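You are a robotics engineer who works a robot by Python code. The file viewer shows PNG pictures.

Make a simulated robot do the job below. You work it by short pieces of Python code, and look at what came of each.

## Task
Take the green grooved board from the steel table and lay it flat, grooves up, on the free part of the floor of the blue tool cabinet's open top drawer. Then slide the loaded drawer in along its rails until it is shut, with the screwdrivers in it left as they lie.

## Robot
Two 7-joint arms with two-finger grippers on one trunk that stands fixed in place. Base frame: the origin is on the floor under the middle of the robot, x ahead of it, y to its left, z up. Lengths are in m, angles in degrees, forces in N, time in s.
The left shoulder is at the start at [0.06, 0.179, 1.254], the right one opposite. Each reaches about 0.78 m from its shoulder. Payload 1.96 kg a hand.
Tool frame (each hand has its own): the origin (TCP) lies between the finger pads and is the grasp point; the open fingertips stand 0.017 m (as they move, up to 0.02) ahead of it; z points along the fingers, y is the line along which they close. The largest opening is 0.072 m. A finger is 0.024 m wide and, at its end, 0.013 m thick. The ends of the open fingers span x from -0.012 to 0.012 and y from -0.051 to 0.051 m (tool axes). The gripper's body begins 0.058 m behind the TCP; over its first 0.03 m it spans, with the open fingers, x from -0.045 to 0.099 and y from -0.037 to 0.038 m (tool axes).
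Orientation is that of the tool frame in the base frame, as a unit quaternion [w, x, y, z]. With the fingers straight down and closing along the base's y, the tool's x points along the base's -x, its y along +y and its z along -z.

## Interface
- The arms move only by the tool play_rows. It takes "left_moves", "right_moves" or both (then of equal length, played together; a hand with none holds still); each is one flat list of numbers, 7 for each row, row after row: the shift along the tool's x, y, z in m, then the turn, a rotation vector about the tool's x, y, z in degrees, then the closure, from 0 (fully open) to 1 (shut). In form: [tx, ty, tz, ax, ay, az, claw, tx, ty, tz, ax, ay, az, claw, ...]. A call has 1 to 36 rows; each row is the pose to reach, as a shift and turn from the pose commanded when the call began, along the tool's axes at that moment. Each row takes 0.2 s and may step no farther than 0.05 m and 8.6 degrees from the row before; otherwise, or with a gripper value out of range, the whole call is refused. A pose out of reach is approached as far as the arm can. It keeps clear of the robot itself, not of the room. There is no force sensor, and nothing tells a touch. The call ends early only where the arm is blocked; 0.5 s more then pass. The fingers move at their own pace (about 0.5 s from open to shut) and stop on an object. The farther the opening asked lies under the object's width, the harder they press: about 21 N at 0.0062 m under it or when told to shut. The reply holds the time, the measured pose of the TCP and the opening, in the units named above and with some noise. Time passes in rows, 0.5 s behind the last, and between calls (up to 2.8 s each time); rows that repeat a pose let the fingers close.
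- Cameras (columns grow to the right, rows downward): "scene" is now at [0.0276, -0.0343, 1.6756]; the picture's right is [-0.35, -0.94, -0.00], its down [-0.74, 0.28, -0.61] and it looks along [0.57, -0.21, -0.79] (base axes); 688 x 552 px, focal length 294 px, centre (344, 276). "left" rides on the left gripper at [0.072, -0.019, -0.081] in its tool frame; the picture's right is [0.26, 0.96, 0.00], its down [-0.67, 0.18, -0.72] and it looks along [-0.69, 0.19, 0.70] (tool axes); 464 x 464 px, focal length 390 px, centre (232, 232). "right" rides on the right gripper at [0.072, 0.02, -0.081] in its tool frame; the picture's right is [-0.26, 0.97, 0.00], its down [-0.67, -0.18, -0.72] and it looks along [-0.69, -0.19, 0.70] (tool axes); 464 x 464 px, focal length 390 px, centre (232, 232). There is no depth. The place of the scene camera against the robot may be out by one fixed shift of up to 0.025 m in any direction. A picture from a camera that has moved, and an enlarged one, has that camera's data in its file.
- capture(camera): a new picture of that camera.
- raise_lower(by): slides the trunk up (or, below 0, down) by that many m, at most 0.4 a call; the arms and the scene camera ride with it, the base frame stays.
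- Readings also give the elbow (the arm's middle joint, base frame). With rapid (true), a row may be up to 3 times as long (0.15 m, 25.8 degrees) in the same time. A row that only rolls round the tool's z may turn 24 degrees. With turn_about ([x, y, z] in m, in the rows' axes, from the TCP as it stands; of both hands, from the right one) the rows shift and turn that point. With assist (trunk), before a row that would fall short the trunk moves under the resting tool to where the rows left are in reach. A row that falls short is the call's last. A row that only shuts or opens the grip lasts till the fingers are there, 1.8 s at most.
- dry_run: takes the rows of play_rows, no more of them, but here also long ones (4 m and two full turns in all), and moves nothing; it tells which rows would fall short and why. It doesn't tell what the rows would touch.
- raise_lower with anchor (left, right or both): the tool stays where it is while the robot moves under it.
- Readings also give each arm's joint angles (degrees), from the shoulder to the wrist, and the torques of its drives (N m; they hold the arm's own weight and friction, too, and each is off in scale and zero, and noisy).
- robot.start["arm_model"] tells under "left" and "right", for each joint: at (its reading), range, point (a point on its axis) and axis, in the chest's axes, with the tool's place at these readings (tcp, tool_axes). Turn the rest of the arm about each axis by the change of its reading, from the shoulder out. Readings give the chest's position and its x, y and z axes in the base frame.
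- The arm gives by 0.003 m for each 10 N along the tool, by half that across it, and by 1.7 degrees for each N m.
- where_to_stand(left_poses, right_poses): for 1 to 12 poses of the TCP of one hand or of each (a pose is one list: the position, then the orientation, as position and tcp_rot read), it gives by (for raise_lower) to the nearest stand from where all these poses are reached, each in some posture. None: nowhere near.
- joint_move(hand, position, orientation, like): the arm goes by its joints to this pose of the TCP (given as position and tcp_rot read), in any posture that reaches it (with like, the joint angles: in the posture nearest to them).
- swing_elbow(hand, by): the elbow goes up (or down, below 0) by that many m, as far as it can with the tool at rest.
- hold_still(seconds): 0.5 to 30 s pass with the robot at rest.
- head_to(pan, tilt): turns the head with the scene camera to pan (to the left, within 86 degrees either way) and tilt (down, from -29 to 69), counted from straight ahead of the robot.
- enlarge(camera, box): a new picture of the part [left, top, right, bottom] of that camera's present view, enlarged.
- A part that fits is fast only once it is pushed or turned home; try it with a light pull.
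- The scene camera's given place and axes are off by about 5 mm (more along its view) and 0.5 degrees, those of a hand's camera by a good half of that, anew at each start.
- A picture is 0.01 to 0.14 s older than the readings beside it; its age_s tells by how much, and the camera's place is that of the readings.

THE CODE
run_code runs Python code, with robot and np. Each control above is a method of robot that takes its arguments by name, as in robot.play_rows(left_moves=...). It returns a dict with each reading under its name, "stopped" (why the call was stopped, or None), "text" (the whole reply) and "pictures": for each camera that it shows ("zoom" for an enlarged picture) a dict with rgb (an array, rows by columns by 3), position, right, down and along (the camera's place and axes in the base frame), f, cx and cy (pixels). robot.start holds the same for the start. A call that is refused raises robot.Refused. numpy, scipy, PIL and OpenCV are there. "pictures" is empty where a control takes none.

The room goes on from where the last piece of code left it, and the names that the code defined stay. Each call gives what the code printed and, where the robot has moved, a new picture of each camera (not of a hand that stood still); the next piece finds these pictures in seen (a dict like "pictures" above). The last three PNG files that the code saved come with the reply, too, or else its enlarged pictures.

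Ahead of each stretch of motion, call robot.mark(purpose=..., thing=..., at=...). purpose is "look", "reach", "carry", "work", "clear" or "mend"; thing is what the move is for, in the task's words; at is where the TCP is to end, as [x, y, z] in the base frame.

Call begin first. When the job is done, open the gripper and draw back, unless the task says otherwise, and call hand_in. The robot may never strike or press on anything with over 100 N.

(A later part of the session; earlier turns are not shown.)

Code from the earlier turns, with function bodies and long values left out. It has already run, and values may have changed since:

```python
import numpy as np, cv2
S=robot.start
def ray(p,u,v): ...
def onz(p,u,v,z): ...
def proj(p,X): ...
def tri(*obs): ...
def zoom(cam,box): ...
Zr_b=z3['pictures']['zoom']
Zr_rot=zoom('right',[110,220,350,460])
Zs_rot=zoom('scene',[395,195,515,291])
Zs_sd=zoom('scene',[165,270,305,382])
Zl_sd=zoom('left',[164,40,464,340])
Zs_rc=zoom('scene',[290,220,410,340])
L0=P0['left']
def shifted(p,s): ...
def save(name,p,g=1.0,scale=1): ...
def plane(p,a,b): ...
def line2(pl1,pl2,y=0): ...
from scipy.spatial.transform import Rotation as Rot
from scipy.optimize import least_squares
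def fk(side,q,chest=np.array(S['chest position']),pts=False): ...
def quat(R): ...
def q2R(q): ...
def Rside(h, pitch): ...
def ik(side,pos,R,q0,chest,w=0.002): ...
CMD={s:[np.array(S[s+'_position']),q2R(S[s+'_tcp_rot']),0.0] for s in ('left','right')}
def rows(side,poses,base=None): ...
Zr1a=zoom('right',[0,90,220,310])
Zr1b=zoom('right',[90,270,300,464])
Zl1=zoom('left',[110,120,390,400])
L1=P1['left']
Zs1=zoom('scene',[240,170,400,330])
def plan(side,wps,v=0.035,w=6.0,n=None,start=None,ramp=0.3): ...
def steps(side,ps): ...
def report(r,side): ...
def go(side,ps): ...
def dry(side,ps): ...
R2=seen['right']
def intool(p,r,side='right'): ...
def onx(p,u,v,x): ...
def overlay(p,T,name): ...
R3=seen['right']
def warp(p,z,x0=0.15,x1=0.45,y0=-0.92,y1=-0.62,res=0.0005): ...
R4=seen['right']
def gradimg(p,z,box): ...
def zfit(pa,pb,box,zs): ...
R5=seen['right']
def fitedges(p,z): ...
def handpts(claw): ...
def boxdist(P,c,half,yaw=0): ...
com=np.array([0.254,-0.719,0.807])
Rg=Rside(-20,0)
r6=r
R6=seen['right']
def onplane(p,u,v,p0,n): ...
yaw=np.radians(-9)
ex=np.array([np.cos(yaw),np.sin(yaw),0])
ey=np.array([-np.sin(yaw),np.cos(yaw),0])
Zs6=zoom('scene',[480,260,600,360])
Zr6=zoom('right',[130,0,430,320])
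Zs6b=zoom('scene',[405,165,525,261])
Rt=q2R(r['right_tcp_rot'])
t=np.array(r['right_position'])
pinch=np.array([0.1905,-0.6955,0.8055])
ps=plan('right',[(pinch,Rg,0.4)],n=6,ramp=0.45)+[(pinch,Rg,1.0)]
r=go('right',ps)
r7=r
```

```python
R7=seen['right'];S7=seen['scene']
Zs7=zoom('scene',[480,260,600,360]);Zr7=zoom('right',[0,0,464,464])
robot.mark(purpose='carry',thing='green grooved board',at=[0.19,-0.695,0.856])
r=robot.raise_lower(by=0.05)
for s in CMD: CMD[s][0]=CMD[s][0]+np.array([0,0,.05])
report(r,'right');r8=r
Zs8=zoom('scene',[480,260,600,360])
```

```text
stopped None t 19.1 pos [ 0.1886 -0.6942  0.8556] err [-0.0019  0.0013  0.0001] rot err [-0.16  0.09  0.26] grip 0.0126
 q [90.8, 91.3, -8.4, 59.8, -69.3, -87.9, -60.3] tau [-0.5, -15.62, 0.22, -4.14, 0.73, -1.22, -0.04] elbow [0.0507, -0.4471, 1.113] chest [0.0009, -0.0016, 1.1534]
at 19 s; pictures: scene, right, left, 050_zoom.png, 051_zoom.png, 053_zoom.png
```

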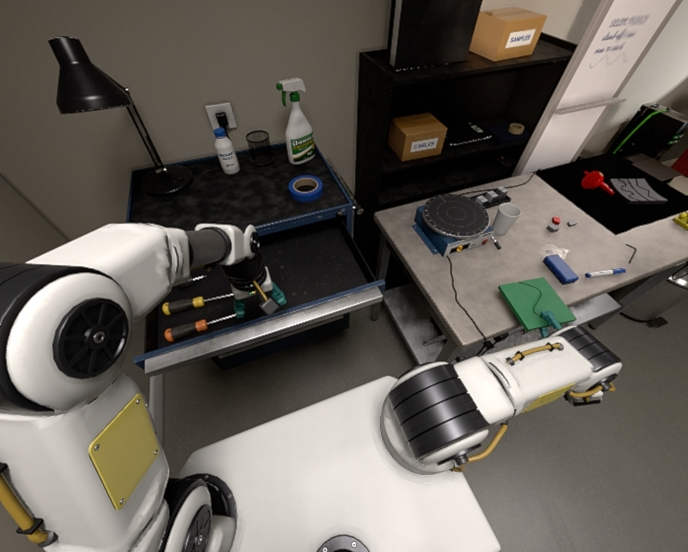

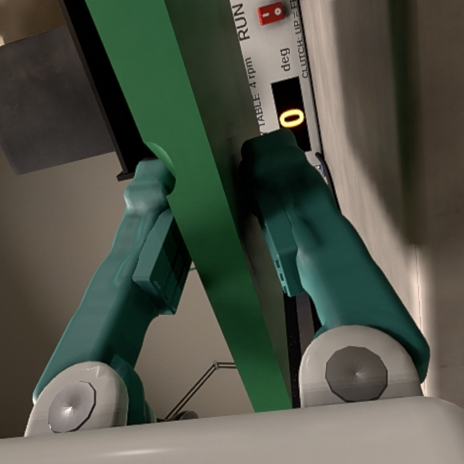

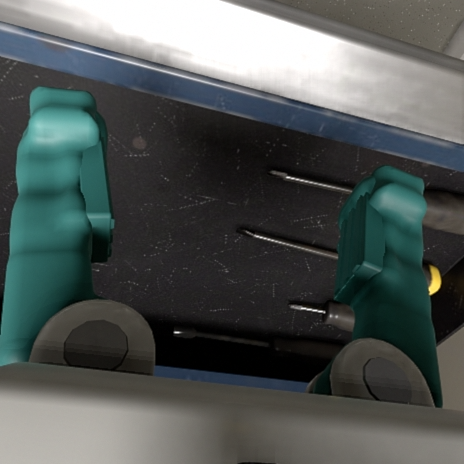

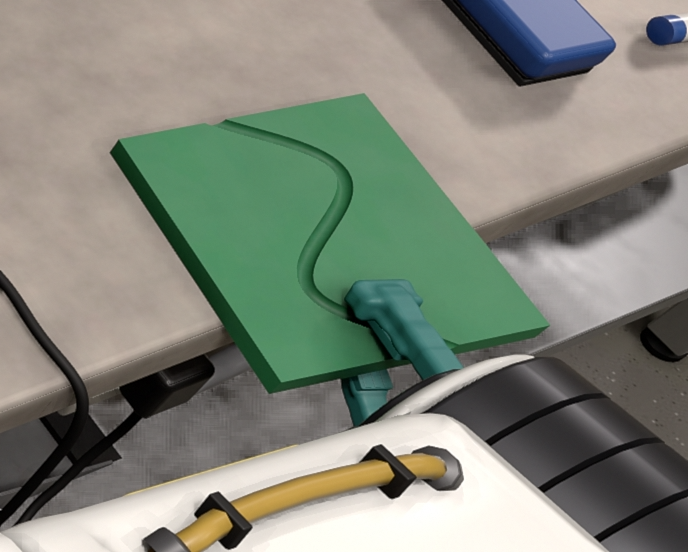

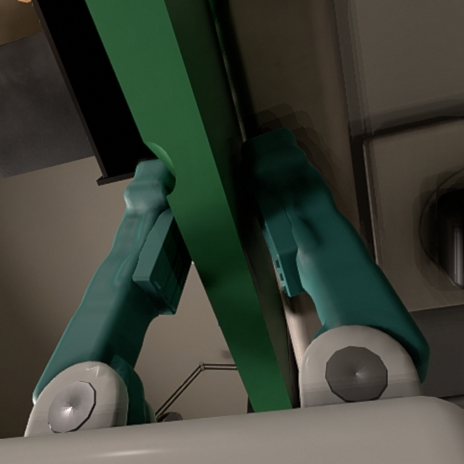

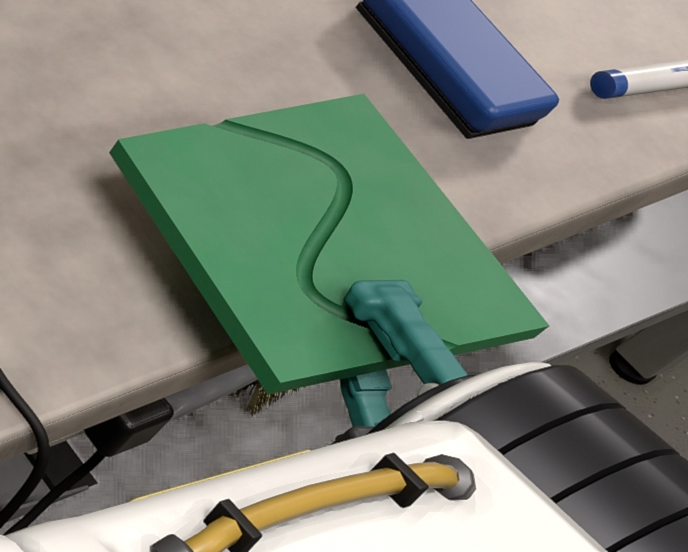

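```python
L8=seen['left'];R8=seen['right'];S8=seen['scene']
zs=np.arange(0.835,0.875,0.0005)
for box in ((0.52,0.62,-0.02,0.05),(0.60,0.70,-0.02,0.07)):
    print(zfit(L0,L1,box,zs),zfit(L0,L8,box,zs),zfit(L1,L8,box,zs))
Zs9=zoom('scene',[250,185,400,335])
box=(0.55,0.72,-0.26,-0.10)
print('scene floor',zfit(Zs_rc,Zs1,box,np.arange(0.82,0.88,0.001)),zfit(Zs_rc,Zs9,box,np.arange(0.82,0.88,0.001)))
Zl8=zoom('left',[140,280,340,400])
Zl0c=Zl_sd
save('a.png',Zs9,0.55,1.5);save('b.png',Zl8,0.6,1.5);save('c.png',Zs1,0.55,1.5)
```

```text
(np.float64(0.8539999999999979), np.float32(0.14339277)) (np.float64(0.8494999999999984), np.float32(0.3899223)) (np.float64(0.8584999999999974), np.float32(0.8160544))
(np.float64(0.8689999999999962), np.float32(0.045612287)) (np.float64(0.8494999999999984), np.float32(0.23961179)) (np.float64(0.8584999999999974), np.float32(0.6071587))
scene floor (np.float64(0.856), np.float32(0.91495746)) (np.float64(0.856), np.float32(0.93797493))
at 19 s; pictures: a.png, b.png, c.png
```

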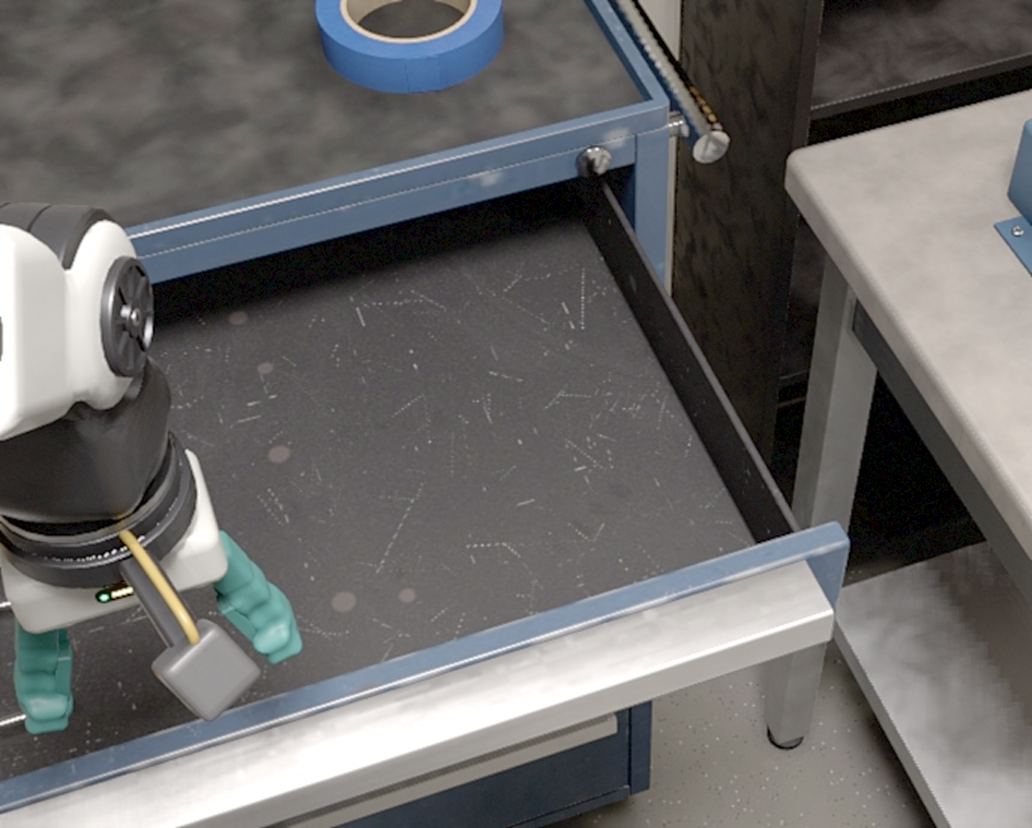

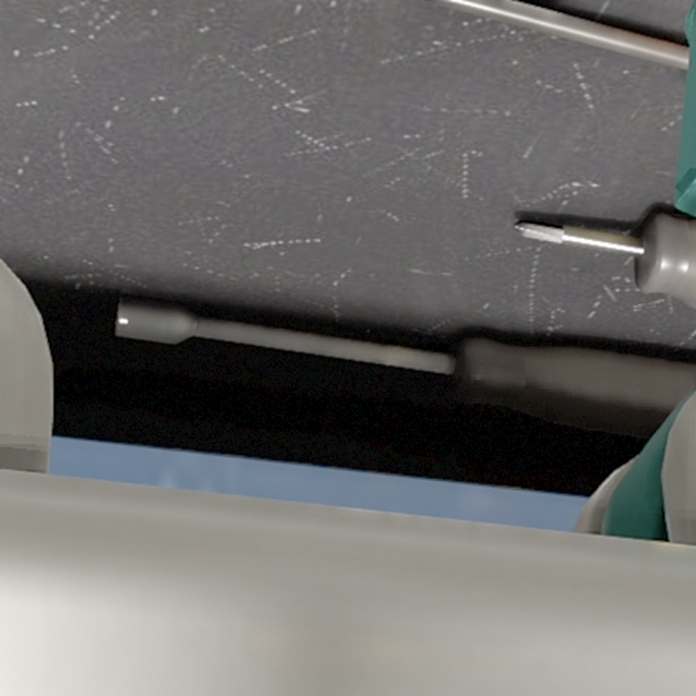

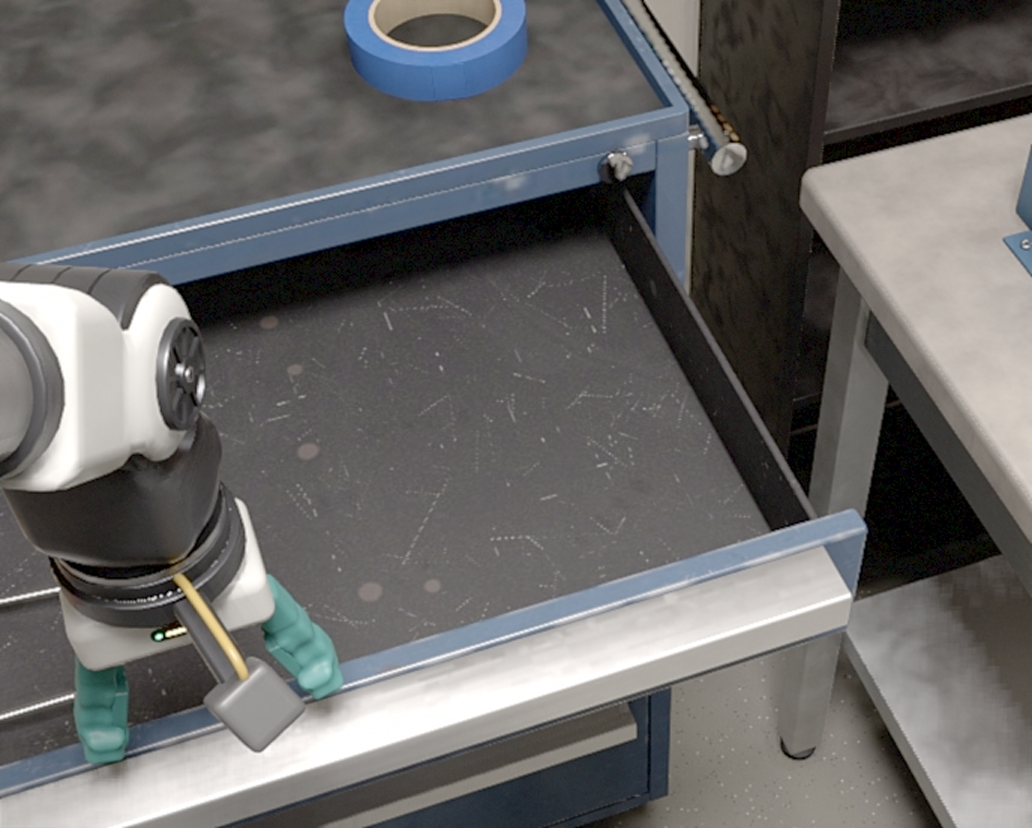

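```python
def rr(v): return Rot.from_rotvec(v).as_matrix()
def camframe(p): return np.c_[p['right'],p['down'],p['along']]
def adj(p,kind,x):
    q=dict(p);F=camframe(p);i={'s':0,'l':6,'r':12}[kind]
    q['position']=p['position']+F@x[i:i+3];F2=F@rr(x[i+3:i+6]);q['right'],q['down'],q['along']=F2.T;return q
k=1/1.5
OBS={
'stain1':[('s',Zs_rc,105,421),('s',Zs1,370*k,591*k),('s',Zs9,343*k,601*k),('l',L0,111,84)],
'stain2':[('s',Zs_rc,154,416),('s',Zs1,432*k,585*k),('s',Zs9,407*k,595*k),('l',L0,74,66)],
'stain3':[('s',Zs_rc,51,453),('l',L0,156.5,84),('l',Zl1,31,102),('l',L8,139,143)],
'stain4':[('s',Zs_rc,54,302),('s',Zs1,308*k,451*k),('s',Zs9,279*k,454*k),('l',L0,113,177)],
'orange tip':[('s',Zs_sd,437,292),('l',Zl_sd,151,109),('l',Zl1,269,153),('l',L8,269,172)],
'yellow tip':[('s',Zs_sd,425,198),('l',Zl_sd,111,194),('l',Zl1,212,247),('l',L8,238,230.5)],
'stub tip':[('s',Zs_sd,267,119),('l',Zl_sd,182,312),('l',Zl1,305,372),('l',Zl8,516*k,226*k)],
'lock':[('s',Zs_rc,298,74),('s',Zs1,620*k,166*k),('s',Zs9,596*k,160*k),('r',Zr6,172,420)],
'cab corner':[('s',Zs_rc,351,33),('s',Zs1,686*k,108*k),('s',Zs9,667*k,101*k)],
'front corner':[('s',Zs_rc,489,379),('s',Zs1,866*k,527*k),('s',Zs9,849*k,540*k)],
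'handle top':[('s',Zs_rc,478,437),('s',Zs1,851*k,593*k),('s',Zs9,833*k,607*k)],
'handle bot':[('s',Zs_rc,475,456),('s',Zs1,846*k,628*k),('s',Zs9,831*k,637*k)],
'screw near':[('s',Zs_rot,188,421),('s',Zs6b,187,432),('r',Zr_rot,298,82),('r',Zr1b,399,192)],
'screw far':[('s',Zs_rot,94,290),('s',Zs6b,78,297),('r',Zr_rot,324,162),('r',Zr1b,432,275)],
'zero':[('s',Zs_rot,323,413),('s',Zs6b,341,419),('r',Zr_rot,208,88),('r',Zr1b,278,209),('r',R8,291,118)],
'B':[('s',Zs6,276,382),('r',R6,254,290)],
'D1':[('s',Zs6,363,93),('r',R5,90,179)],
'D0':[('r',Zr1a,50,440),('r',R2,153,126),('r',R3,98,174),('r',R4,94,177)],
'C0':[('r',Zr_b,365,320),('r',Zr1a,298,423),('r',R2,401,266)],
}
def toolpt(rd,side,v): return np.array(rd[side+'_position'])+q2R(rd[side+'_tcp_rot'])@np.array(v)
FIX=[('s',Zs_sd,370,226,toolpt(S,'left',[0.006,.043,.016])),('s',Zs_sd,581,160,toolpt(S,'left',[0.006,-.043,.016])),
('s',Zs6,453,352,toolpt(r6,'right',[0,-.036,.018])),('s',Zs7,382,282,toolpt(r7,'right',[0,-.017,.019]))]
names=list(OBS)
X0=np.array([tri(*[o[1:] for o in OBS[n]])[0] for n in names])
def res(x):
    e=[]
    for n,X in zip(names,x[18:].reshape(-1,3)):
        for kind,p,u,v in OBS[n]:
            q=adj(p,kind,x);d=np.linalg.norm(X-q['position']);e+=list((proj(q,X)-[u,v])/q['f']*d/0.0012)
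    for kind,p,u,v,X in FIX:
        q=adj(p,kind,x);d=np.linalg.norm(X-q['position']);e+=list((proj(q,X)-[u,v])/q['f']*d/0.003)
    e+=list(x[0:3]/0.015)+list(x[3:6]/0.009)+list(x[6:9]/0.003)+list(x[9:12]/0.005)+list(x[12:15]/0.003)+list(x[15:18]/0.005)
    return np.array(e)
sol=least_squares(res,np.r_[np.zeros(18),X0.ravel()],loss='soft_l1');XC=sol.x[:18]
print(XC.reshape(3,6),np.sqrt(np.mean(sol.fun**2)))
for n,X in zip(names,sol.x[18:].reshape(-1,3)): print(n,X)
Q=adj(Zs9,'s',XC)
print('right wall foot',onz(Q,755*k,541*k,.853),onz(Q,600*k,250*k,.853),'top',onz(Q,797*k,530*k,.92),onz(Q,603*k,182*k,.92))
a=plane(Q,(150*k,283*k),(575*k,177*k));b=plane(adj(Zl8,'l',XC),(52*k,436*k),(585*k,495*k));c_=plane(adj(L0,'l',XC),(94,273),(337,303.5))
print('cab lower lip',line2(a,b,0),line2(b,c_,0),line2(a,c_,0))
```

```text
[[-0.0016  0.012  -0.0073  0.0055  0.0075  0.0052]
 [-0.0014  0.0036  0.0024 -0.0016  0.0049  0.0028]
 [ 0.0038 -0.0011  0.0041  0.0057 -0.002   0.0015]] 0.5403273563978966
stain1 [ 0.5231 -0.0664  0.8604]
stain2 [ 0.514  -0.0991  0.8617]
stain3 [ 0.5163 -0.025   0.8519]
stain4 [ 0.6356 -0.0586  0.8594]
orange tip [0.5109 0.0781 0.8604]
yellow tip [0.5844 0.0732 0.8566]
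stub tip [0.6791 0.161  0.8652]
lock [ 0.7124 -0.2819  0.9469]
cab corner [ 0.7076 -0.3229  0.9808]
front corner [ 0.425  -0.3089  0.9222]
handle top [ 0.3803 -0.2773  0.9386]
handle bot [ 0.3925 -0.2867  0.8888]
screw near [ 0.5648 -0.5831  0.8074]
screw far [ 0.6937 -0.5834  0.8077]
zero [ 0.5252 -0.6549  0.8297]
B [ 0.1847 -0.6245  0.8123]
D1 [ 0.3084 -0.795   0.8147]
D0 [ 0.3756 -0.8624  0.8097]
C0 [ 0.3957 -0.7097  0.8115]
right wall foot [ 0.486  -0.2899  0.853 ] [ 0.7339 -0.291   0.853 ] top [ 0.441  -0.2882  0.92  ] [ 0.7218 -0.2891  0.92  ]
cab lower lip [0.7192 0.     0.9329] [0.714  0.     0.9354] [0.7274 0.     0.9254]
at 19 s; pictures: none, as the robot has not moved
```

```python
OFF=np.array([-0.001,0.0018,0.001])   # measured minus commanded
Rb0=Rot.from_euler('z',-8.8,degrees=True).as_matrix();cb=np.array([0.2465,-0.710,0.806]);tc=np.array([0.1886,-0.6943,0.8063])
Rtb=Rg.T@Rb0;ptb=Rg.T@(cb-tc);print(ptb)
FL=0.855;YB=-0.165;HT=0.006
def Ry(a): return Rot.from_euler('y',a,degrees=True).as_matrix()
def byfar(F,pitch):
    Rb=Ry(pitch);c=np.array(F)-Rb@np.array([.075,0,-HT]);R=Rb@Rtb.T;return c-R@ptb-OFF,R
bp=np.array([[x,y,z_] for x in np.linspace(-.075,.075,7) for y in np.linspace(-.075,.075,7) for z_ in (-HT,HT)])
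def boardpts(p,R): return (bp@Rtb.T+ptb)@R.T+p+OFF
def bx(x0,x1,y0,y1,z0,z1): return ((x0+x1)/2,(y0+y1)/2,(z0+z1)/2),((x1-x0)/2,(y1-y0)/2,(z1-z0)/2)
OB={'front':bx(.418,.435,-.31,.325,.84,.928),'handle':bx(.38,.42,-.29,.305,.89,.92),'wall':bx(.43,.75,-.295,-.288,.85,.922),'cabtop':bx(.705,1.1,-.38,.33,.93,.985),'floor':bx(.43,.85,-.29,.3,.8,FL),'rotary':bx(.5,.76,-.83,-.57,.8,.9),'table':bx(.218,.85,-1.5,-.47,.7,.80),'lefthand':bx(.29,.455,-.036,.07,1.115,1.38)}
def dense(claw):
    H=handpts(claw);ex_=[(x,y,z_) for x in (-.045,0,.05,.099) for y in (-.042,.042) for z_ in (-.07,-.08,-.1,-.11)]+[(.05*np.cos(a),.05*np.sin(a),z_) for a in np.radians(np.arange(0,360,30)) for z_ in np.arange(-.23,-.09,.01)]
    return np.vstack([H,ex_])
def check(ps,q,c,board=True,every=1):
    for i,(p,R_,cl) in enumerate(ps):
        H=dense(cl)@R_.T+p+OFF;q,e1,e2=ik('right',p,R_,q,c,0.02)
        dh={k_:boxdist(H,*v) for k_,v in OB.items()};kh=sorted(dh,key=dh.get)[:2];s=' '.join(f'{a} {dh[a]:.3f}' for a in kh)
        if board:
            db={k_:boxdist(boardpts(p,R_),*v) for k_,v in OB.items()};kb=min(db,key=db.get);s+=f' | board {kb} {db[kb]:.3f}'
        if i%every==0 or i==len(ps)-1: print(p,round(cl,2),s,q.round(0),round(e1,3))
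    return q
st=[CMD['right'][0]+[0,0,.10],CMD['right'][1],1.0]
pA,RA=byfar([0.668,YB,0.965],24);pB,RB=byfar([0.690,YB,0.895],30);print(pA,pB)
wps=[([0.345,-0.53,1.0],Rside(-20,8),1),([0.49,-0.27,1.03],Ry(18)@Rside(-14,0),1),(pA,RA,1),(pB,RB,1)]
ps_carry=plan('right',wps,v=0.036,w=5,start=st,ramp=0.25)
q=check(ps_carry,np.array(r['right_joint angles']),np.array(r['chest position'])+[0,0,.1])
print(len(ps_carry),robot.dry_run(right_moves=rows('right',ps_carry,base=st))['text'])
```

```text
[-0.005   0.0003  0.0598]
[ 0.5486 -0.1601  1.0245] [ 0.5776 -0.1601  0.9668]
[ 0.191  -0.6951  0.9557] 1.0 table 0.131 rotary 0.293 | board table 0.150 [ 91.  92.  -8.  58. -69. -87. -60.] 0.0
[ 0.1942 -0.6923  0.9567] 1.0 table 0.131 rotary 0.290 | board table 0.151 [ 90.  92.  -8.  60. -69. -87. -60.] 0.0
[ 0.2023 -0.6851  0.9592] 1.0 table 0.129 rotary 0.283 | board table 0.152 [ 89.  89.  -8.  64. -68. -87. -62.] 0.0
[ 0.2162 -0.6726  0.9634] 1.0 table 0.128 rotary 0.270 | board rotary 0.152 [ 88.  86.  -7.  70. -68. -86. -65.] 0.0
[ 0.2354 -0.6545  0.9693] 1.0 table 0.129 rotary 0.252 | board rotary 0.136 [ 85.  82.  -6.  78. -66. -85. -69.] 0.0
[ 0.2583 -0.6319  0.9762] 1.0 table 0.134 rotary 0.232 | board rotary 0.119 [ 83.  78.  -5.  87. -64. -84. -74.] 0.0
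[ 0.2822 -0.6067  0.9833] 1.0 table 0.142 rotary 0.211 | board rotary 0.103 [ 80.  74.  -3.  94. -62. -82. -78.] 0.0
[ 0.3052 -0.5806  0.9898] 1.0 table 0.150 rotary 0.192 | board rotary 0.093 [ 77.  70.  -1. 101. -59. -81. -82.] 0.0
[ 0.3271 -0.5538  0.9956] 1.0 table 0.157 rotary 0.177 | board rotary 0.086 [ 75.  67.   1. 108. -55. -79. -86.] 0.0
[ 0.3477 -0.5262  1.0006] 1.0 table 0.163 rotary 0.168 | board rotary 0.081 [ 72.  65.   3. 113. -51. -78. -90.] 0.0
[ 0.367  -0.4976  1.0055] 1.0 front 0.163 handle 0.164 | board rotary 0.078 [ 70.  63.   6. 118. -46. -77. -94.] 0.0
[ 0.3853 -0.4679  1.0105] 1.0 front 0.134 handle 0.135 | board rotary 0.080 [ 67.  61.   9. 122. -41. -77. -98.] 0.0
[ 0.4028 -0.4372  1.0152] 1.0 front 0.107 handle 0.110 | board rotary 0.090 [  64.   60.   12.  126.  -36.  -76. -102.] 0.0
[ 0.4196 -0.4059  1.0197] 1.0 front 0.087 handle 0.090 | board wall 0.085 [  60.   58.   15.  128.  -31.  -76. -106.] 0.0
[ 0.436  -0.3742  1.0236] 1.0 front 0.077 handle 0.080 | board wall 0.068 [  57.   58.   18.  131.  -25.  -76. -110.] 0.0
[ 0.4523 -0.3424  1.0267] 1.0 front 0.071 handle 0.079 | board wall 0.065 [  53.   57.   22.  132.  -19.  -75. -113.] 0.0
[ 0.4686 -0.3106  1.0289] 1.0 front 0.071 handle 0.078 | board wall 0.064 [  49.   57.   25.  132.  -12.  -75. -117.] 0.0
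[ 0.4851 -0.279   1.0299] 1.0 front 0.073 handle 0.081 | board wall 0.062 [  45.   58.   28.  131.   -6.  -74. -120.] 0.0
[ 0.502  -0.2443  1.0298] 1.0 front 0.075 handle 0.085 | board wall 0.060 [  41.   59.   32.  129.    1.  -73. -123.] 0.0
[ 0.5188 -0.2032  1.0288] 1.0 lefthand 0.068 front 0.078 | board wall 0.055 [  35.   60.   35.  126.    8.  -72. -126.] 0.0
[ 0.5353 -0.1704  1.0268] 1.0 lefthand 0.038 front 0.084 | board cabtop 0.044 [  31.   62.   38.  122.   14.  -70. -130.] 0.0
[ 0.5503 -0.1601  1.0239] 1.0 lefthand 0.029 front 0.089 | board cabtop 0.031 [  29.   62.   39.  118.   17.  -67. -132.] 0.0
[ 0.5623 -0.1601  1.0065] 1.0 lefthand 0.031 front 0.078 | board cabtop 0.021 [  28.   65.   38.  113.   18.  -63. -134.] 0.0
[ 0.5707 -0.1601  0.9856] 1.0 lefthand 0.035 front 0.066 | board cabtop 0.014 [  26.   68.   37.  109.   19.  -61. -135.] 0.0
[ 0.5754 -0.1601  0.9726] 1.0 lefthand 0.037 front 0.058 | board cabtop 0.021 [  26.   70.   36.  106.   19.  -60. -136.] 0.0
[ 0.5773 -0.1601  0.9675] 1.0 lefthand 0.039 front 0.056 | board cabtop 0.025 [  25.   71.   36.  105.   19.  -59. -136.] 0.0
[ 0.5776 -0.1601  0.9668] 1.0 lefthand 0.039 front 0.055 | board cabtop 0.026 [  25.   71.   36.  105.   19.  -59. -136.] 0.0
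27 every row is in reach
at 19 s; pictures: scene
```

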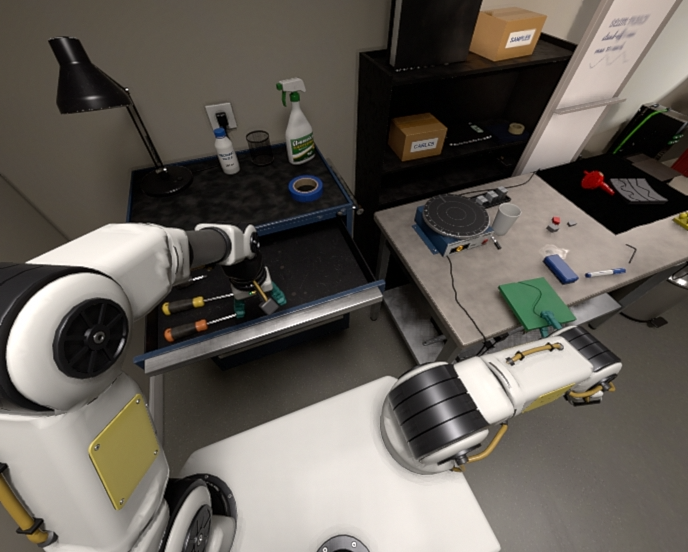

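```python
YB=-0.172
pA,RA=byfar([0.660,YB,0.960],24);pB,RB=byfar([0.680,YB,0.893],30)
robot.mark(purpose='carry',thing='green grooved board',at=list(map(float,pB)))
r=robot.raise_lower(by=0.10)
for s in CMD: CMD[s][0]=CMD[s][0]+np.array([0,0,.10])
report(r,'right')
wps=[([0.345,-0.53,1.0],Rside(-20,8),1),([0.485,-0.28,1.028],Ry(18)@Rside(-14,0),1),(pA,RA,1),(pB,RB,1)]
ps=plan('right',wps,v=0.033,w=5,ramp=0.27)
q=check(ps,np.array(r['right_joint angles']),np.array(r['chest position']),every=3)
d=robot.dry_run(right_moves=rows('right',ps))['text'];print(steps('right',ps),d)
if 'every row is in reach' in d and r['right_grip_width']>0.009:
    r=go('right',ps);r9=r
```

```text
stopped None t 20.9 pos [ 0.1897 -0.6949  0.9559] err [-0.0008  0.0006  0.0004] rot err [-0.16  0.09  0.26] grip 0.0126
 q [90.7, 91.6, -8.5, 59.4, -69.1, -87.9, -60.2] tau [-0.42, -15.73, 0.43, -4.2, 0.74, -1.28, -0.02] elbow [0.0473, -0.4484, 1.2123] chest [0.0011, -0.0033, 1.2539]
[ 0.1908 -0.6952  0.9556] 1.0 table 0.131 rotary 0.293 | board table 0.150 [ 91.  92.  -8.  59. -69. -87. -60.] 0.0
[ 0.2077 -0.6804  0.9609] 1.0 table 0.129 rotary 0.278 | board table 0.153 [ 88.  88.  -8.  67. -68. -87. -64.] 0.0
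[ 0.2597 -0.6305  0.9768] 1.0 table 0.135 rotary 0.231 | board rotary 0.118 [ 82.  77.  -5.  87. -64. -84. -74.] 0.0
[ 0.3223 -0.5599  0.9944] 1.0 table 0.156 rotary 0.180 | board rotary 0.087 [ 75.  68.   0. 107. -56. -80. -86.] 0.0
[ 0.3764 -0.483   1.0078] 1.0 front 0.148 handle 0.149 | board rotary 0.078 [ 68.  62.   7. 120. -44. -77. -96.] 0.0
[ 0.4239 -0.3991  1.0199] 1.0 front 0.083 handle 0.087 | board wall 0.080 [  59.   58.   15.  129.  -29.  -76. -107.] 0.0
[ 0.4683 -0.3126  1.0273] 1.0 front 0.070 handle 0.077 | board wall 0.062 [  49.   57.   25.  132.  -12.  -74. -116.] 0.0
[ 0.5118 -0.213   1.0261] 1.0 front 0.074 lefthand 0.078 | board wall 0.053 [  37.   60.   34.  127.    6.  -73. -126.] 0.0
[ 0.5491 -0.1671  1.0101] 1.0 lefthand 0.037 front 0.077 | board cabtop 0.033 [  29.   64.   38.  117.   16.  -66. -132.] 0.0
[ 0.5662 -0.1671  0.9684] 1.0 lefthand 0.045 front 0.051 | board cabtop 0.030 [  26.   71.   35.  108.   17.  -61. -135.] 0.0
[ 0.5676 -0.1671  0.9648] 1.0 lefthand 0.046 front 0.049 | board cabtop 0.033 [  26.   71.   35.  107.   18.  -60. -135.] 0.0
(30, np.float64(0.04056429351036155), np.float64(1.8956935929601917)) every row is in reach
stopped None t 27.1 pos [ 0.5654 -0.1641  0.9637] err [-0.0022  0.003  -0.0011] rot err [ 0.16 -0.01  0.28] grip 0.0126
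 q [26.3, 70.5, 35.2, 108.6, 17.2, -60.9, -134.6] tau [0.0, -13.25, 4.97, -2.0, -0.72, -0.91, -0.03] elbow [0.3051, -0.2784, 1.3205] chest [0.003, -0.0012, 1.2541]
at 27 s; pictures: scene, right, left
```

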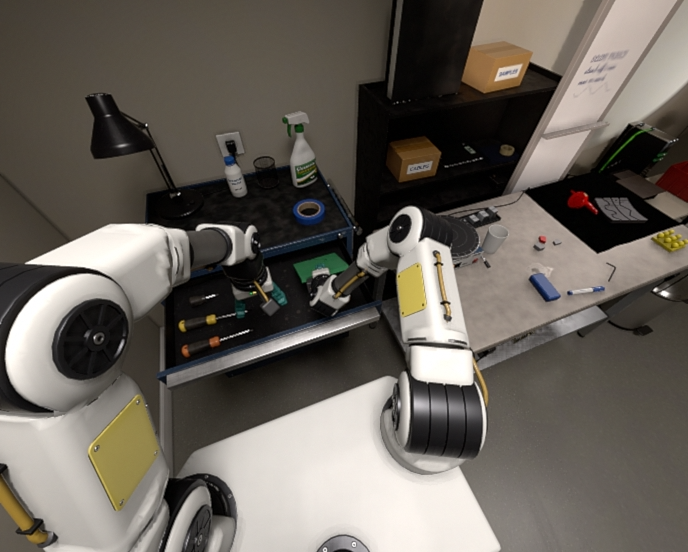

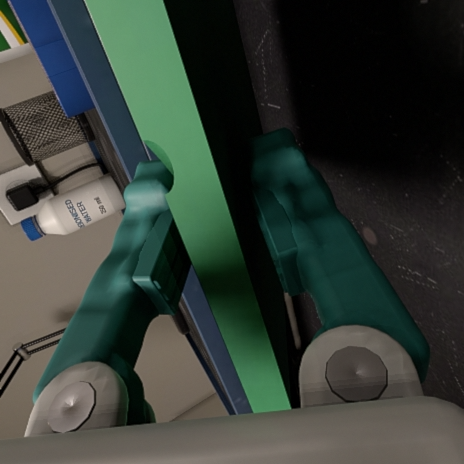

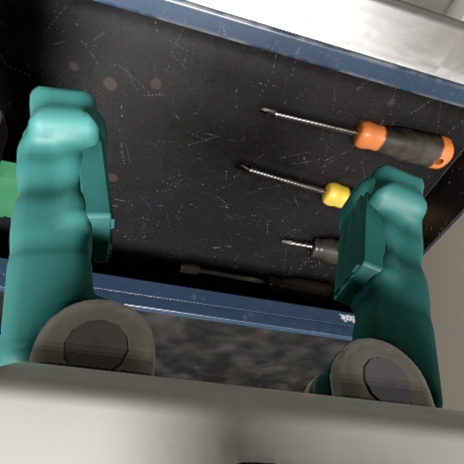

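```python
R9=seen['right'];L9=seen['left'];S9=seen['scene']
Zr9=zoom('right',[264,130,464,330]);Zs10=zoom('scene',[270,225,390,335])
X=np.array([0.6356,-0.0586,0.8594]);print(proj(adj(R9,'r',XC),X),proj(R9,X))
print(tri((adj(R9,'r',XC),369.5,236),(adj(L0,'l',XC),113,177),(adj(Zs_rc,'s',XC),54,302)),tri((R9,369.5,236),(L0,113,177)))
save('a.png',Zr9,0.6,1.5);save('b.png',Zs10,0.7,1.5)
im=np.hstack([warp(adj(p,kd,XC),0.855,0.45,0.8,-0.2,0.12) for p,kd in ((R9,'r'),(L0,'l'),(Zs_rc,'s'))]);save('c.png',im,0.6)
```

```text
[366.4909 243.0155] [369.4394 239.1744]
(array([ 0.6397, -0.0591,  0.854 ]), [0.0006, 0.0009, 0.0012]) (array([ 0.6328, -0.0618,  0.8588]), [0.0021, 0.0021])
at 27 s; pictures: a.png, b.png, c.png
```

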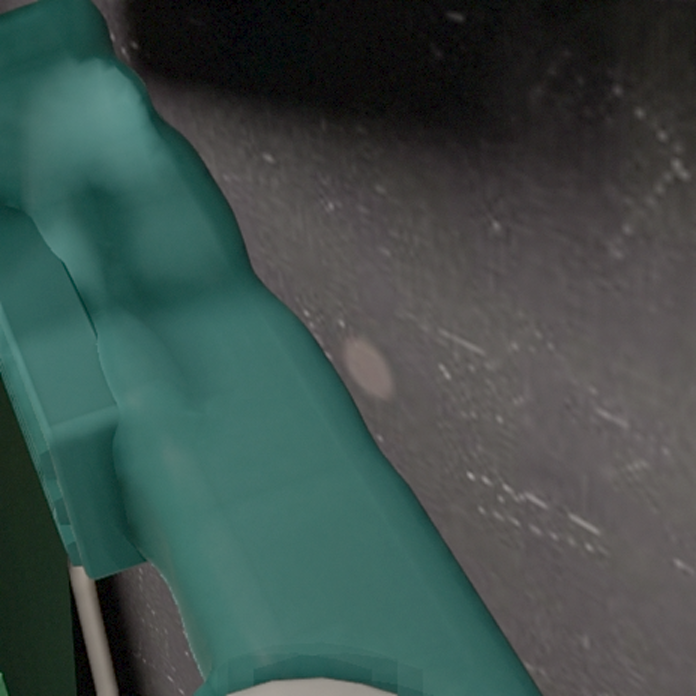

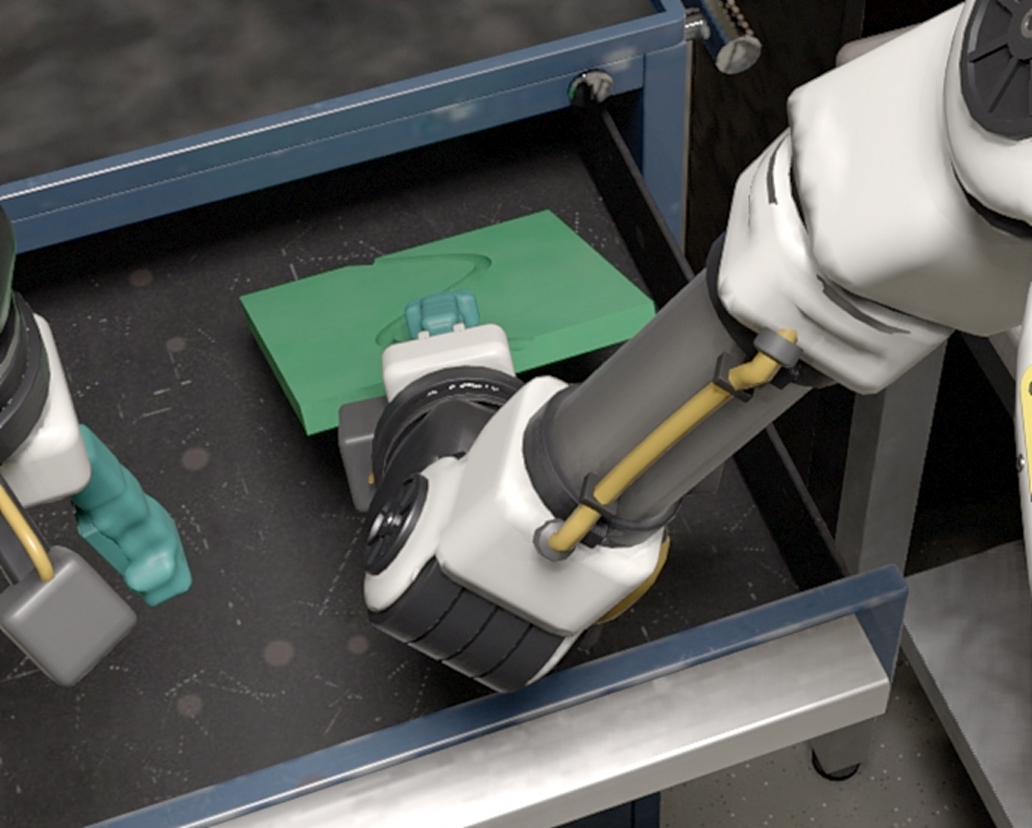

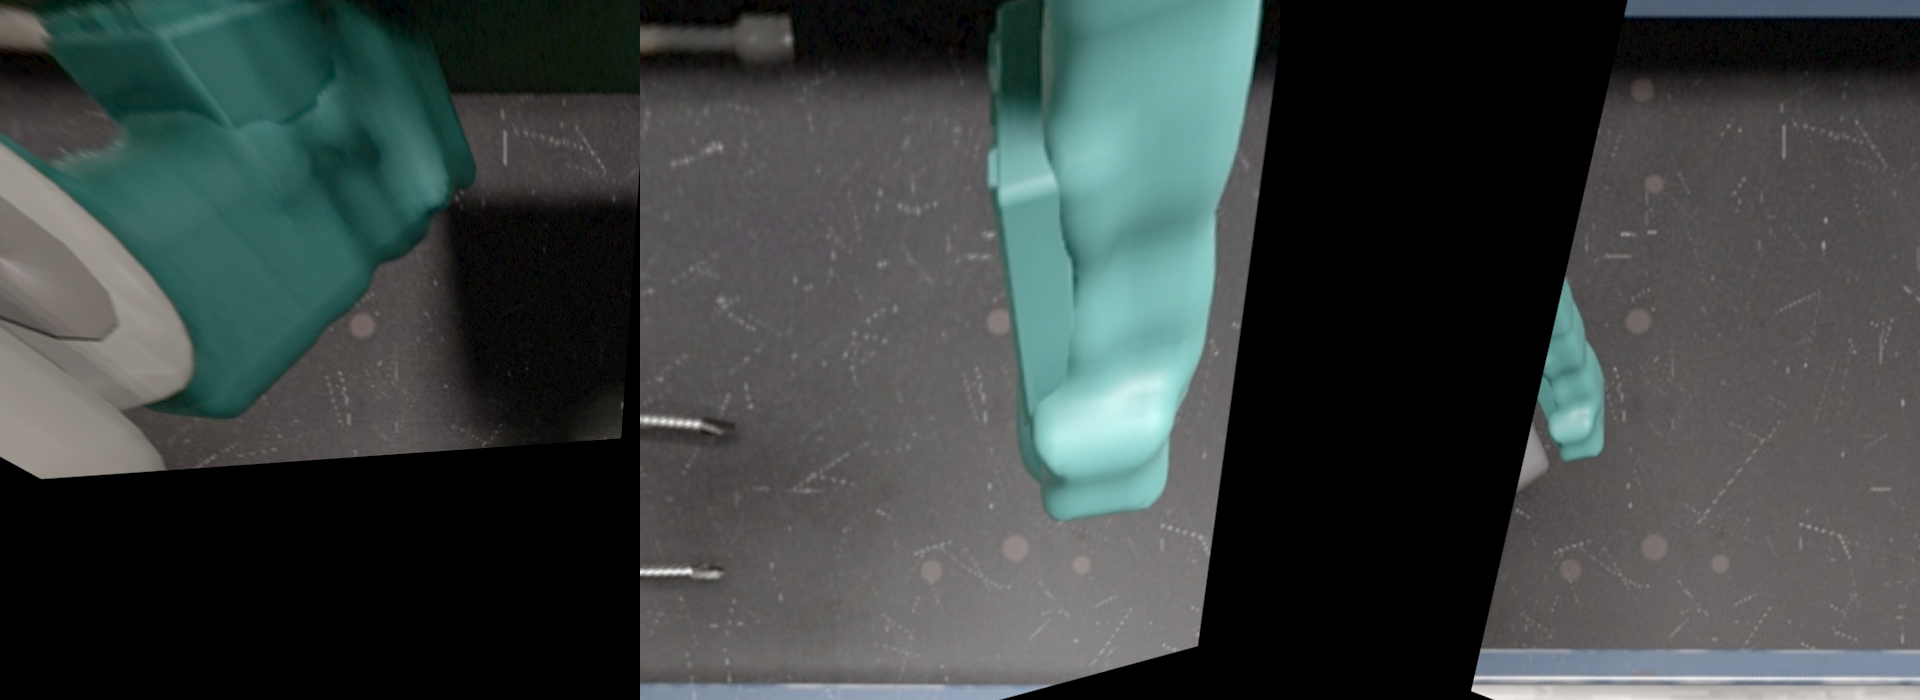

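```python
FL=0.853;OFF=np.array([-0.0015,0.0025,-0.0005])
pC,RC=byfar([0.725,YB,FL+0.0005],30)
ps=plan('right',[(pC,RC,1)],n=7,ramp=0.45)
check(ps,np.array(r['right_joint angles']),np.array(r['chest position']),every=2)
robot.mark(purpose='carry',thing='green grooved board',at=list(map(float,pC)))
r=go('right',ps);r10=r
```

```text
[ 0.5685 -0.1672  0.964 ] 1.0 lefthand 0.047 front 0.047 | board cabtop 0.034 [  26.   71.   35.  107.   17.  -60. -135.] 0.0
[ 0.5844 -0.1674  0.9507] 1.0 front 0.043 wall 0.049 | board floor 0.022 [  25.   74.   34.  102.   17.  -58. -135.] 0.0
[ 0.6067 -0.1677  0.9321] 1.0 front 0.038 wall 0.039 | board floor 0.004 [  23.   79.   33.   93.   16.  -55. -136.] 0.0
[ 0.6131 -0.1678  0.9268] 1.0 front 0.037 wall 0.038 | board floor -0.002 [  22.   80.   33.   91.   16.  -54. -136.] 0.0
stopped None t 28.7 pos [ 0.6108 -0.1658  0.927 ] err [-0.0023  0.002   0.0002] rot err [-0.05 -0.07  0.17] grip 0.0126
 q [22.4, 79.4, 33.8, 92.3, 16.5, -54.5, -137.0] tau [-0.12, -14.22, 4.49, -2.6, -0.88, -0.91, 0.05] elbow [0.3159, -0.2635, 1.272] chest [0.003, -0.0013, 1.2516]
at 29 s; pictures: scene, right
```

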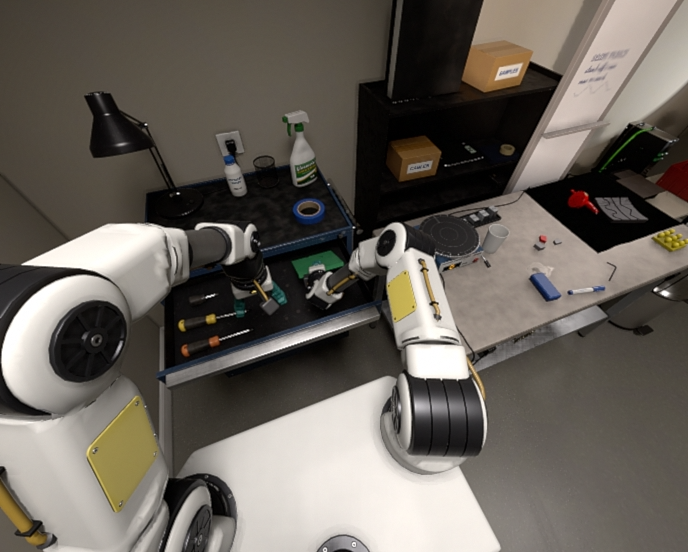

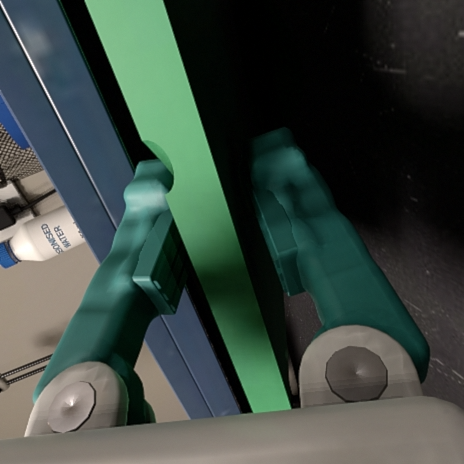

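```python
R10=seen['right'];Zr10=zoom('right',[200,0,464,264]);Zs11=zoom('scene',[280,235,360,299])
a9=adj(R9,'r',XC);a10=adj(R10,'r',XC)
def comb(z_):
    return np.hstack([warp(p,z_,0.56,0.76,-0.2,-0.02) for p in (a9,a10,adj(Zs_rc,'s',XC))])
save('a.png',Zr10,0.4,1.5);save('b.png',Zs11,0.6,1.2);save('c.png',comb(0.853),0.45,1.4)
print(np.abs(R10['rgb'][200:400,150:300].astype(int)-R9['rgb'][200:400,150:300]).mean())
for p in (R9,R10):
    g=p['rgb'][:,:,1].astype(float)-p['rgb'][:,:,2]
    print([ (int(np.argmax(g[v,60:]>25))+60, int(300-np.argmax(g[v,300::-1]>25))) for v in (10,100,380,400)])
```

```text
17.025266666666667
[(89, 165), (126, 194), (241, 282), (249, 288)]
[(88, 165), (125, 194), (240, 282), (248, 288)]
at 29 s; pictures: a.png, b.png, c.png
```

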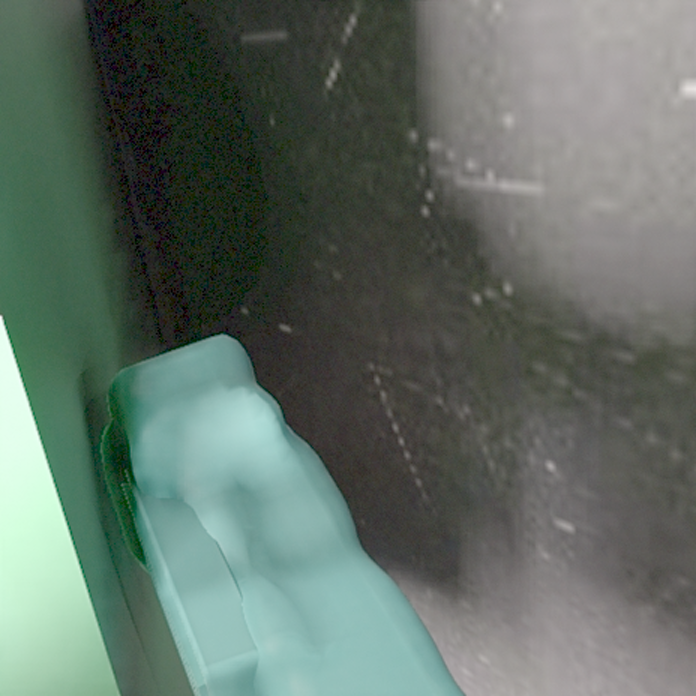

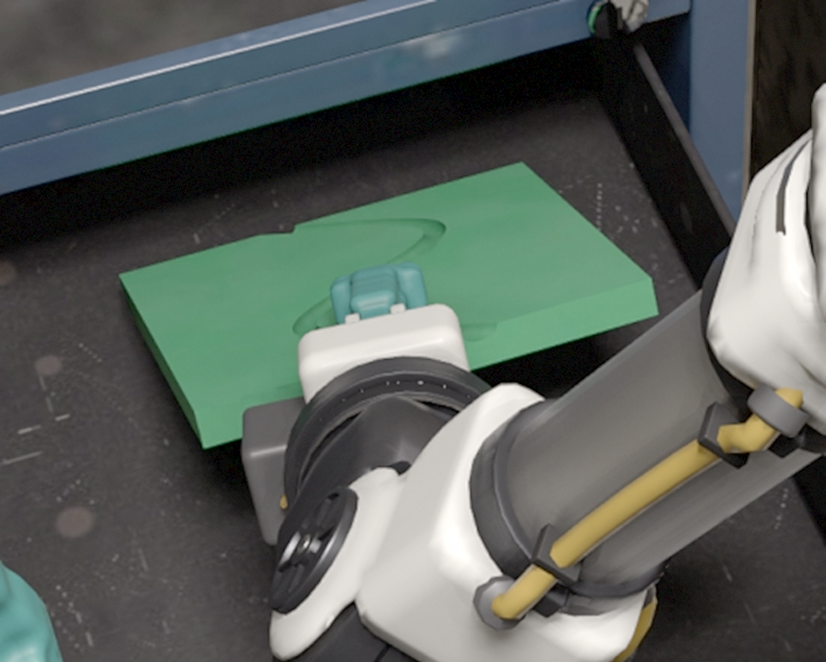

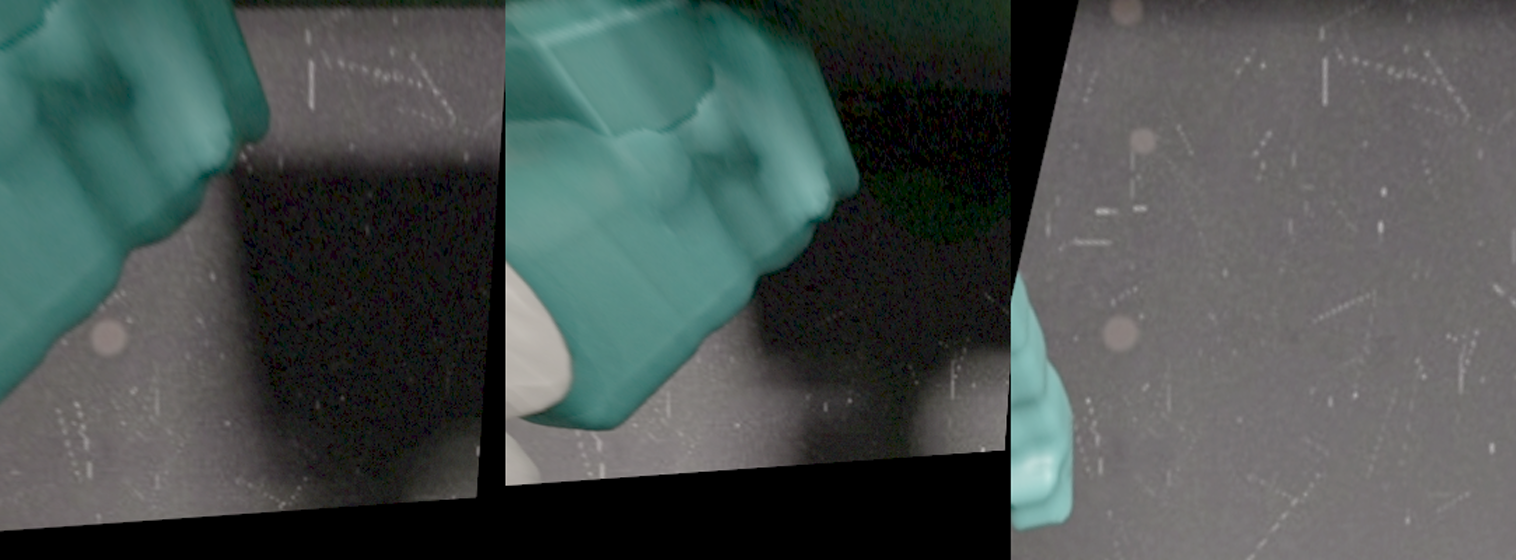

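```python
Fx=0.7245
def Rlay(th,skew): return Ry(th)@Rside(skew,0)
def Ttool(w): return np.array([0,w/2,0.014])
sk0=np.degrees(np.arctan2(*(Ry(-30)@CMD['right'][1])[1::-1,2]));T0w=CMD['right'][0]+OFF+CMD['right'][1]@Ttool(0.0126);print(sk0,T0w)
def Tof(th,w,phi,s):
    rho=np.radians(max(th-18+27*w/0.072,phi));ph=np.radians(phi)
    N=np.array([Fx-0.15*np.cos(ph),T0w[1],FL+0.15*np.sin(ph)]);T=N+s*np.array([np.cos(rho),0,-np.sin(rho)])
    return T,N,w*np.cos(np.radians(th-phi))-s*np.sin(rho-ph)
print(Tof(30,.0126,30,.03))
n=13;ws=[0.019,0.027,0.035,0.043,0.051,0.060]+[0.060]*(n-6);ps=[]
for i in range(n):
    t=(i+1)/n;u=t*t*(3-2*t)
    th=30+25*u;phi=30+(10.6-30)*u;s=0.03-0.01*u;w=ws[i]
    T,N,gap=Tof(th,w,phi,s);R_=Rlay(th,sk0+(-3-sk0)*u);p=T-R_@Ttool(w)-OFF
    low=min((p+OFF+R_@np.array([x,w/2+.013,.017]))[2] for x in (-.012,.012))
    print(i,round(th,1),round(phi,1),T,'gap',round(gap,4),'low',round(low-FL,4))
    ps.append((p,R_,1-w/0.072))
check(ps,np.array(r['right_joint angles']),np.array(r['chest position']),board=False,every=2)
dry('right',ps);ps_lay=ps
```

```text
-11.199999999999994 [ 0.6203 -0.1681  0.9139]
(array([ 0.6206, -0.1681,  0.913 ]), array([ 0.5946, -0.1681,  0.928 ]), np.float64(0.0126))
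0 30.4 29.7 [ 0.6201 -0.1681  0.9125] gap 0.019 low 0.0456
1 31.6 28.8 [ 0.6187 -0.1681  0.9111] gap 0.027 low 0.0443
2 33.4 27.4 [ 0.6165 -0.1681  0.9083] gap 0.0342 low 0.0417
3 35.6 25.6 [ 0.6123 -0.1681  0.9024] gap 0.0384 low 0.036
4 38.2 23.6 [ 0.6077 -0.1681  0.8961] gap 0.0421 low 0.03
5 41.1 21.4 [ 0.6028 -0.1681  0.8895] gap 0.046 low 0.0237
6 43.9 19.2 [ 0.599  -0.1681  0.884 ] gap 0.0425 low 0.0186
7 46.8 17.0 [ 0.5956 -0.1681  0.8787] gap 0.039 low 0.0137
8 49.4 15.0 [ 0.5927 -0.1681  0.8738] gap 0.0356 low 0.0093
9 51.6 13.2 [ 0.5904 -0.1681  0.8696] gap 0.0325 low 0.0055
10 53.4 11.8 [ 0.5887 -0.1681  0.8663] gap 0.03 low 0.0025
11 54.6 10.9 [ 0.5876 -0.1681  0.8641] gap 0.0284 low 0.0006
12 55.0 10.6 [ 0.5872 -0.1681  0.8634] gap 0.0278 low -0.0001
[ 0.6146 -0.1679  0.9281] 0.74 wall 0.038 front 0.040 [  22.   80.   34.   91.   17.  -53. -137.] 0.0
[ 0.6161 -0.1681  0.931 ] 0.51 wall 0.039 floor 0.039 [  23.   78.   34.   91.   20.  -49. -140.] 0.0
[ 0.6141 -0.1685  0.9252] 0.29 floor 0.027 wall 0.036 [  23.   76.   33.   91.   25.  -43. -144.] 0.0
[ 0.6113 -0.1689  0.9158] 0.17 floor 0.016 wall 0.032 [  22.   75.   32.   89.   32.  -36. -149.] 0.0
[ 0.6079 -0.1694  0.9044] 0.17 floor 0.007 wall 0.028 [  20.   75.   29.   87.   40.  -29. -154.] 0.0
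[ 0.6059 -0.1697  0.8959] 0.17 floor -0.000 wall 0.026 [  18.   74.   26.   85.   49.  -23. -160.] 0.0
[ 0.6053 -0.1698  0.8925] 0.17 floor -0.003 wall 0.025 [  16.   74.   24.   83.   53.  -21. -163.] 0.0
(13, np.float64(0.0063699415933188425), np.float64(3.0298028629944502)) every row is in reach
at 29 s; pictures: scene
```

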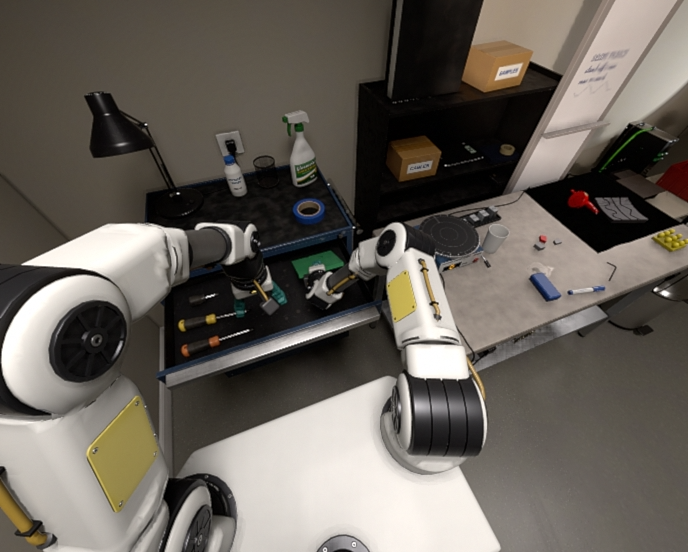

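```python
ps=[]
for i in range(n):
    t=(i+1)/n;u=t*t*(3-2*t)
    th=30+24*u;phi=30+(10.9-30)*u;s=0.03-0.01*u;w=ws[i]
    T,N,gap=Tof(th,w,phi,s);R_=Rlay(th,sk0+(-6-sk0)*u);p=T-R_@Ttool(w)-OFF
    ps.append((p,R_,1-w/0.072))
print(T,min((p+OFF+R_@np.array([x,w/2+.013,.017]))[2] for x in (-.012,.012))-FL)
d=robot.dry_run(right_moves=rows('right',ps))['text'];print(d)
if 'every row is in reach' in d:
    robot.mark(purpose='carry',thing='green grooved board',at=list(map(float,ps[-1][0])))
    r=go('right',ps);r11=r
    Zs12=zoom('scene',[280,235,360,299])
```

```text
[ 0.5877 -0.1681  0.8643] 0.00024176589955382521
every row is in reach
stopped None t 32.4 pos [ 0.602  -0.1667  0.8948] err [-0.0032  0.0024  0.0011] rot err [ 0.08 -0.23  0.11] grip 0.0597
 q [10.0, 71.6, 18.0, 85.1, 51.3, -22.1, -153.1] tau [-0.01, -13.77, 2.1, -4.02, -0.2, -0.32, -0.05] elbow [0.3231, -0.2124, 1.3059] chest [0.0032, -0.0004, 1.2525]
at 32 s; pictures: scene, right, 073_zoom.png
```

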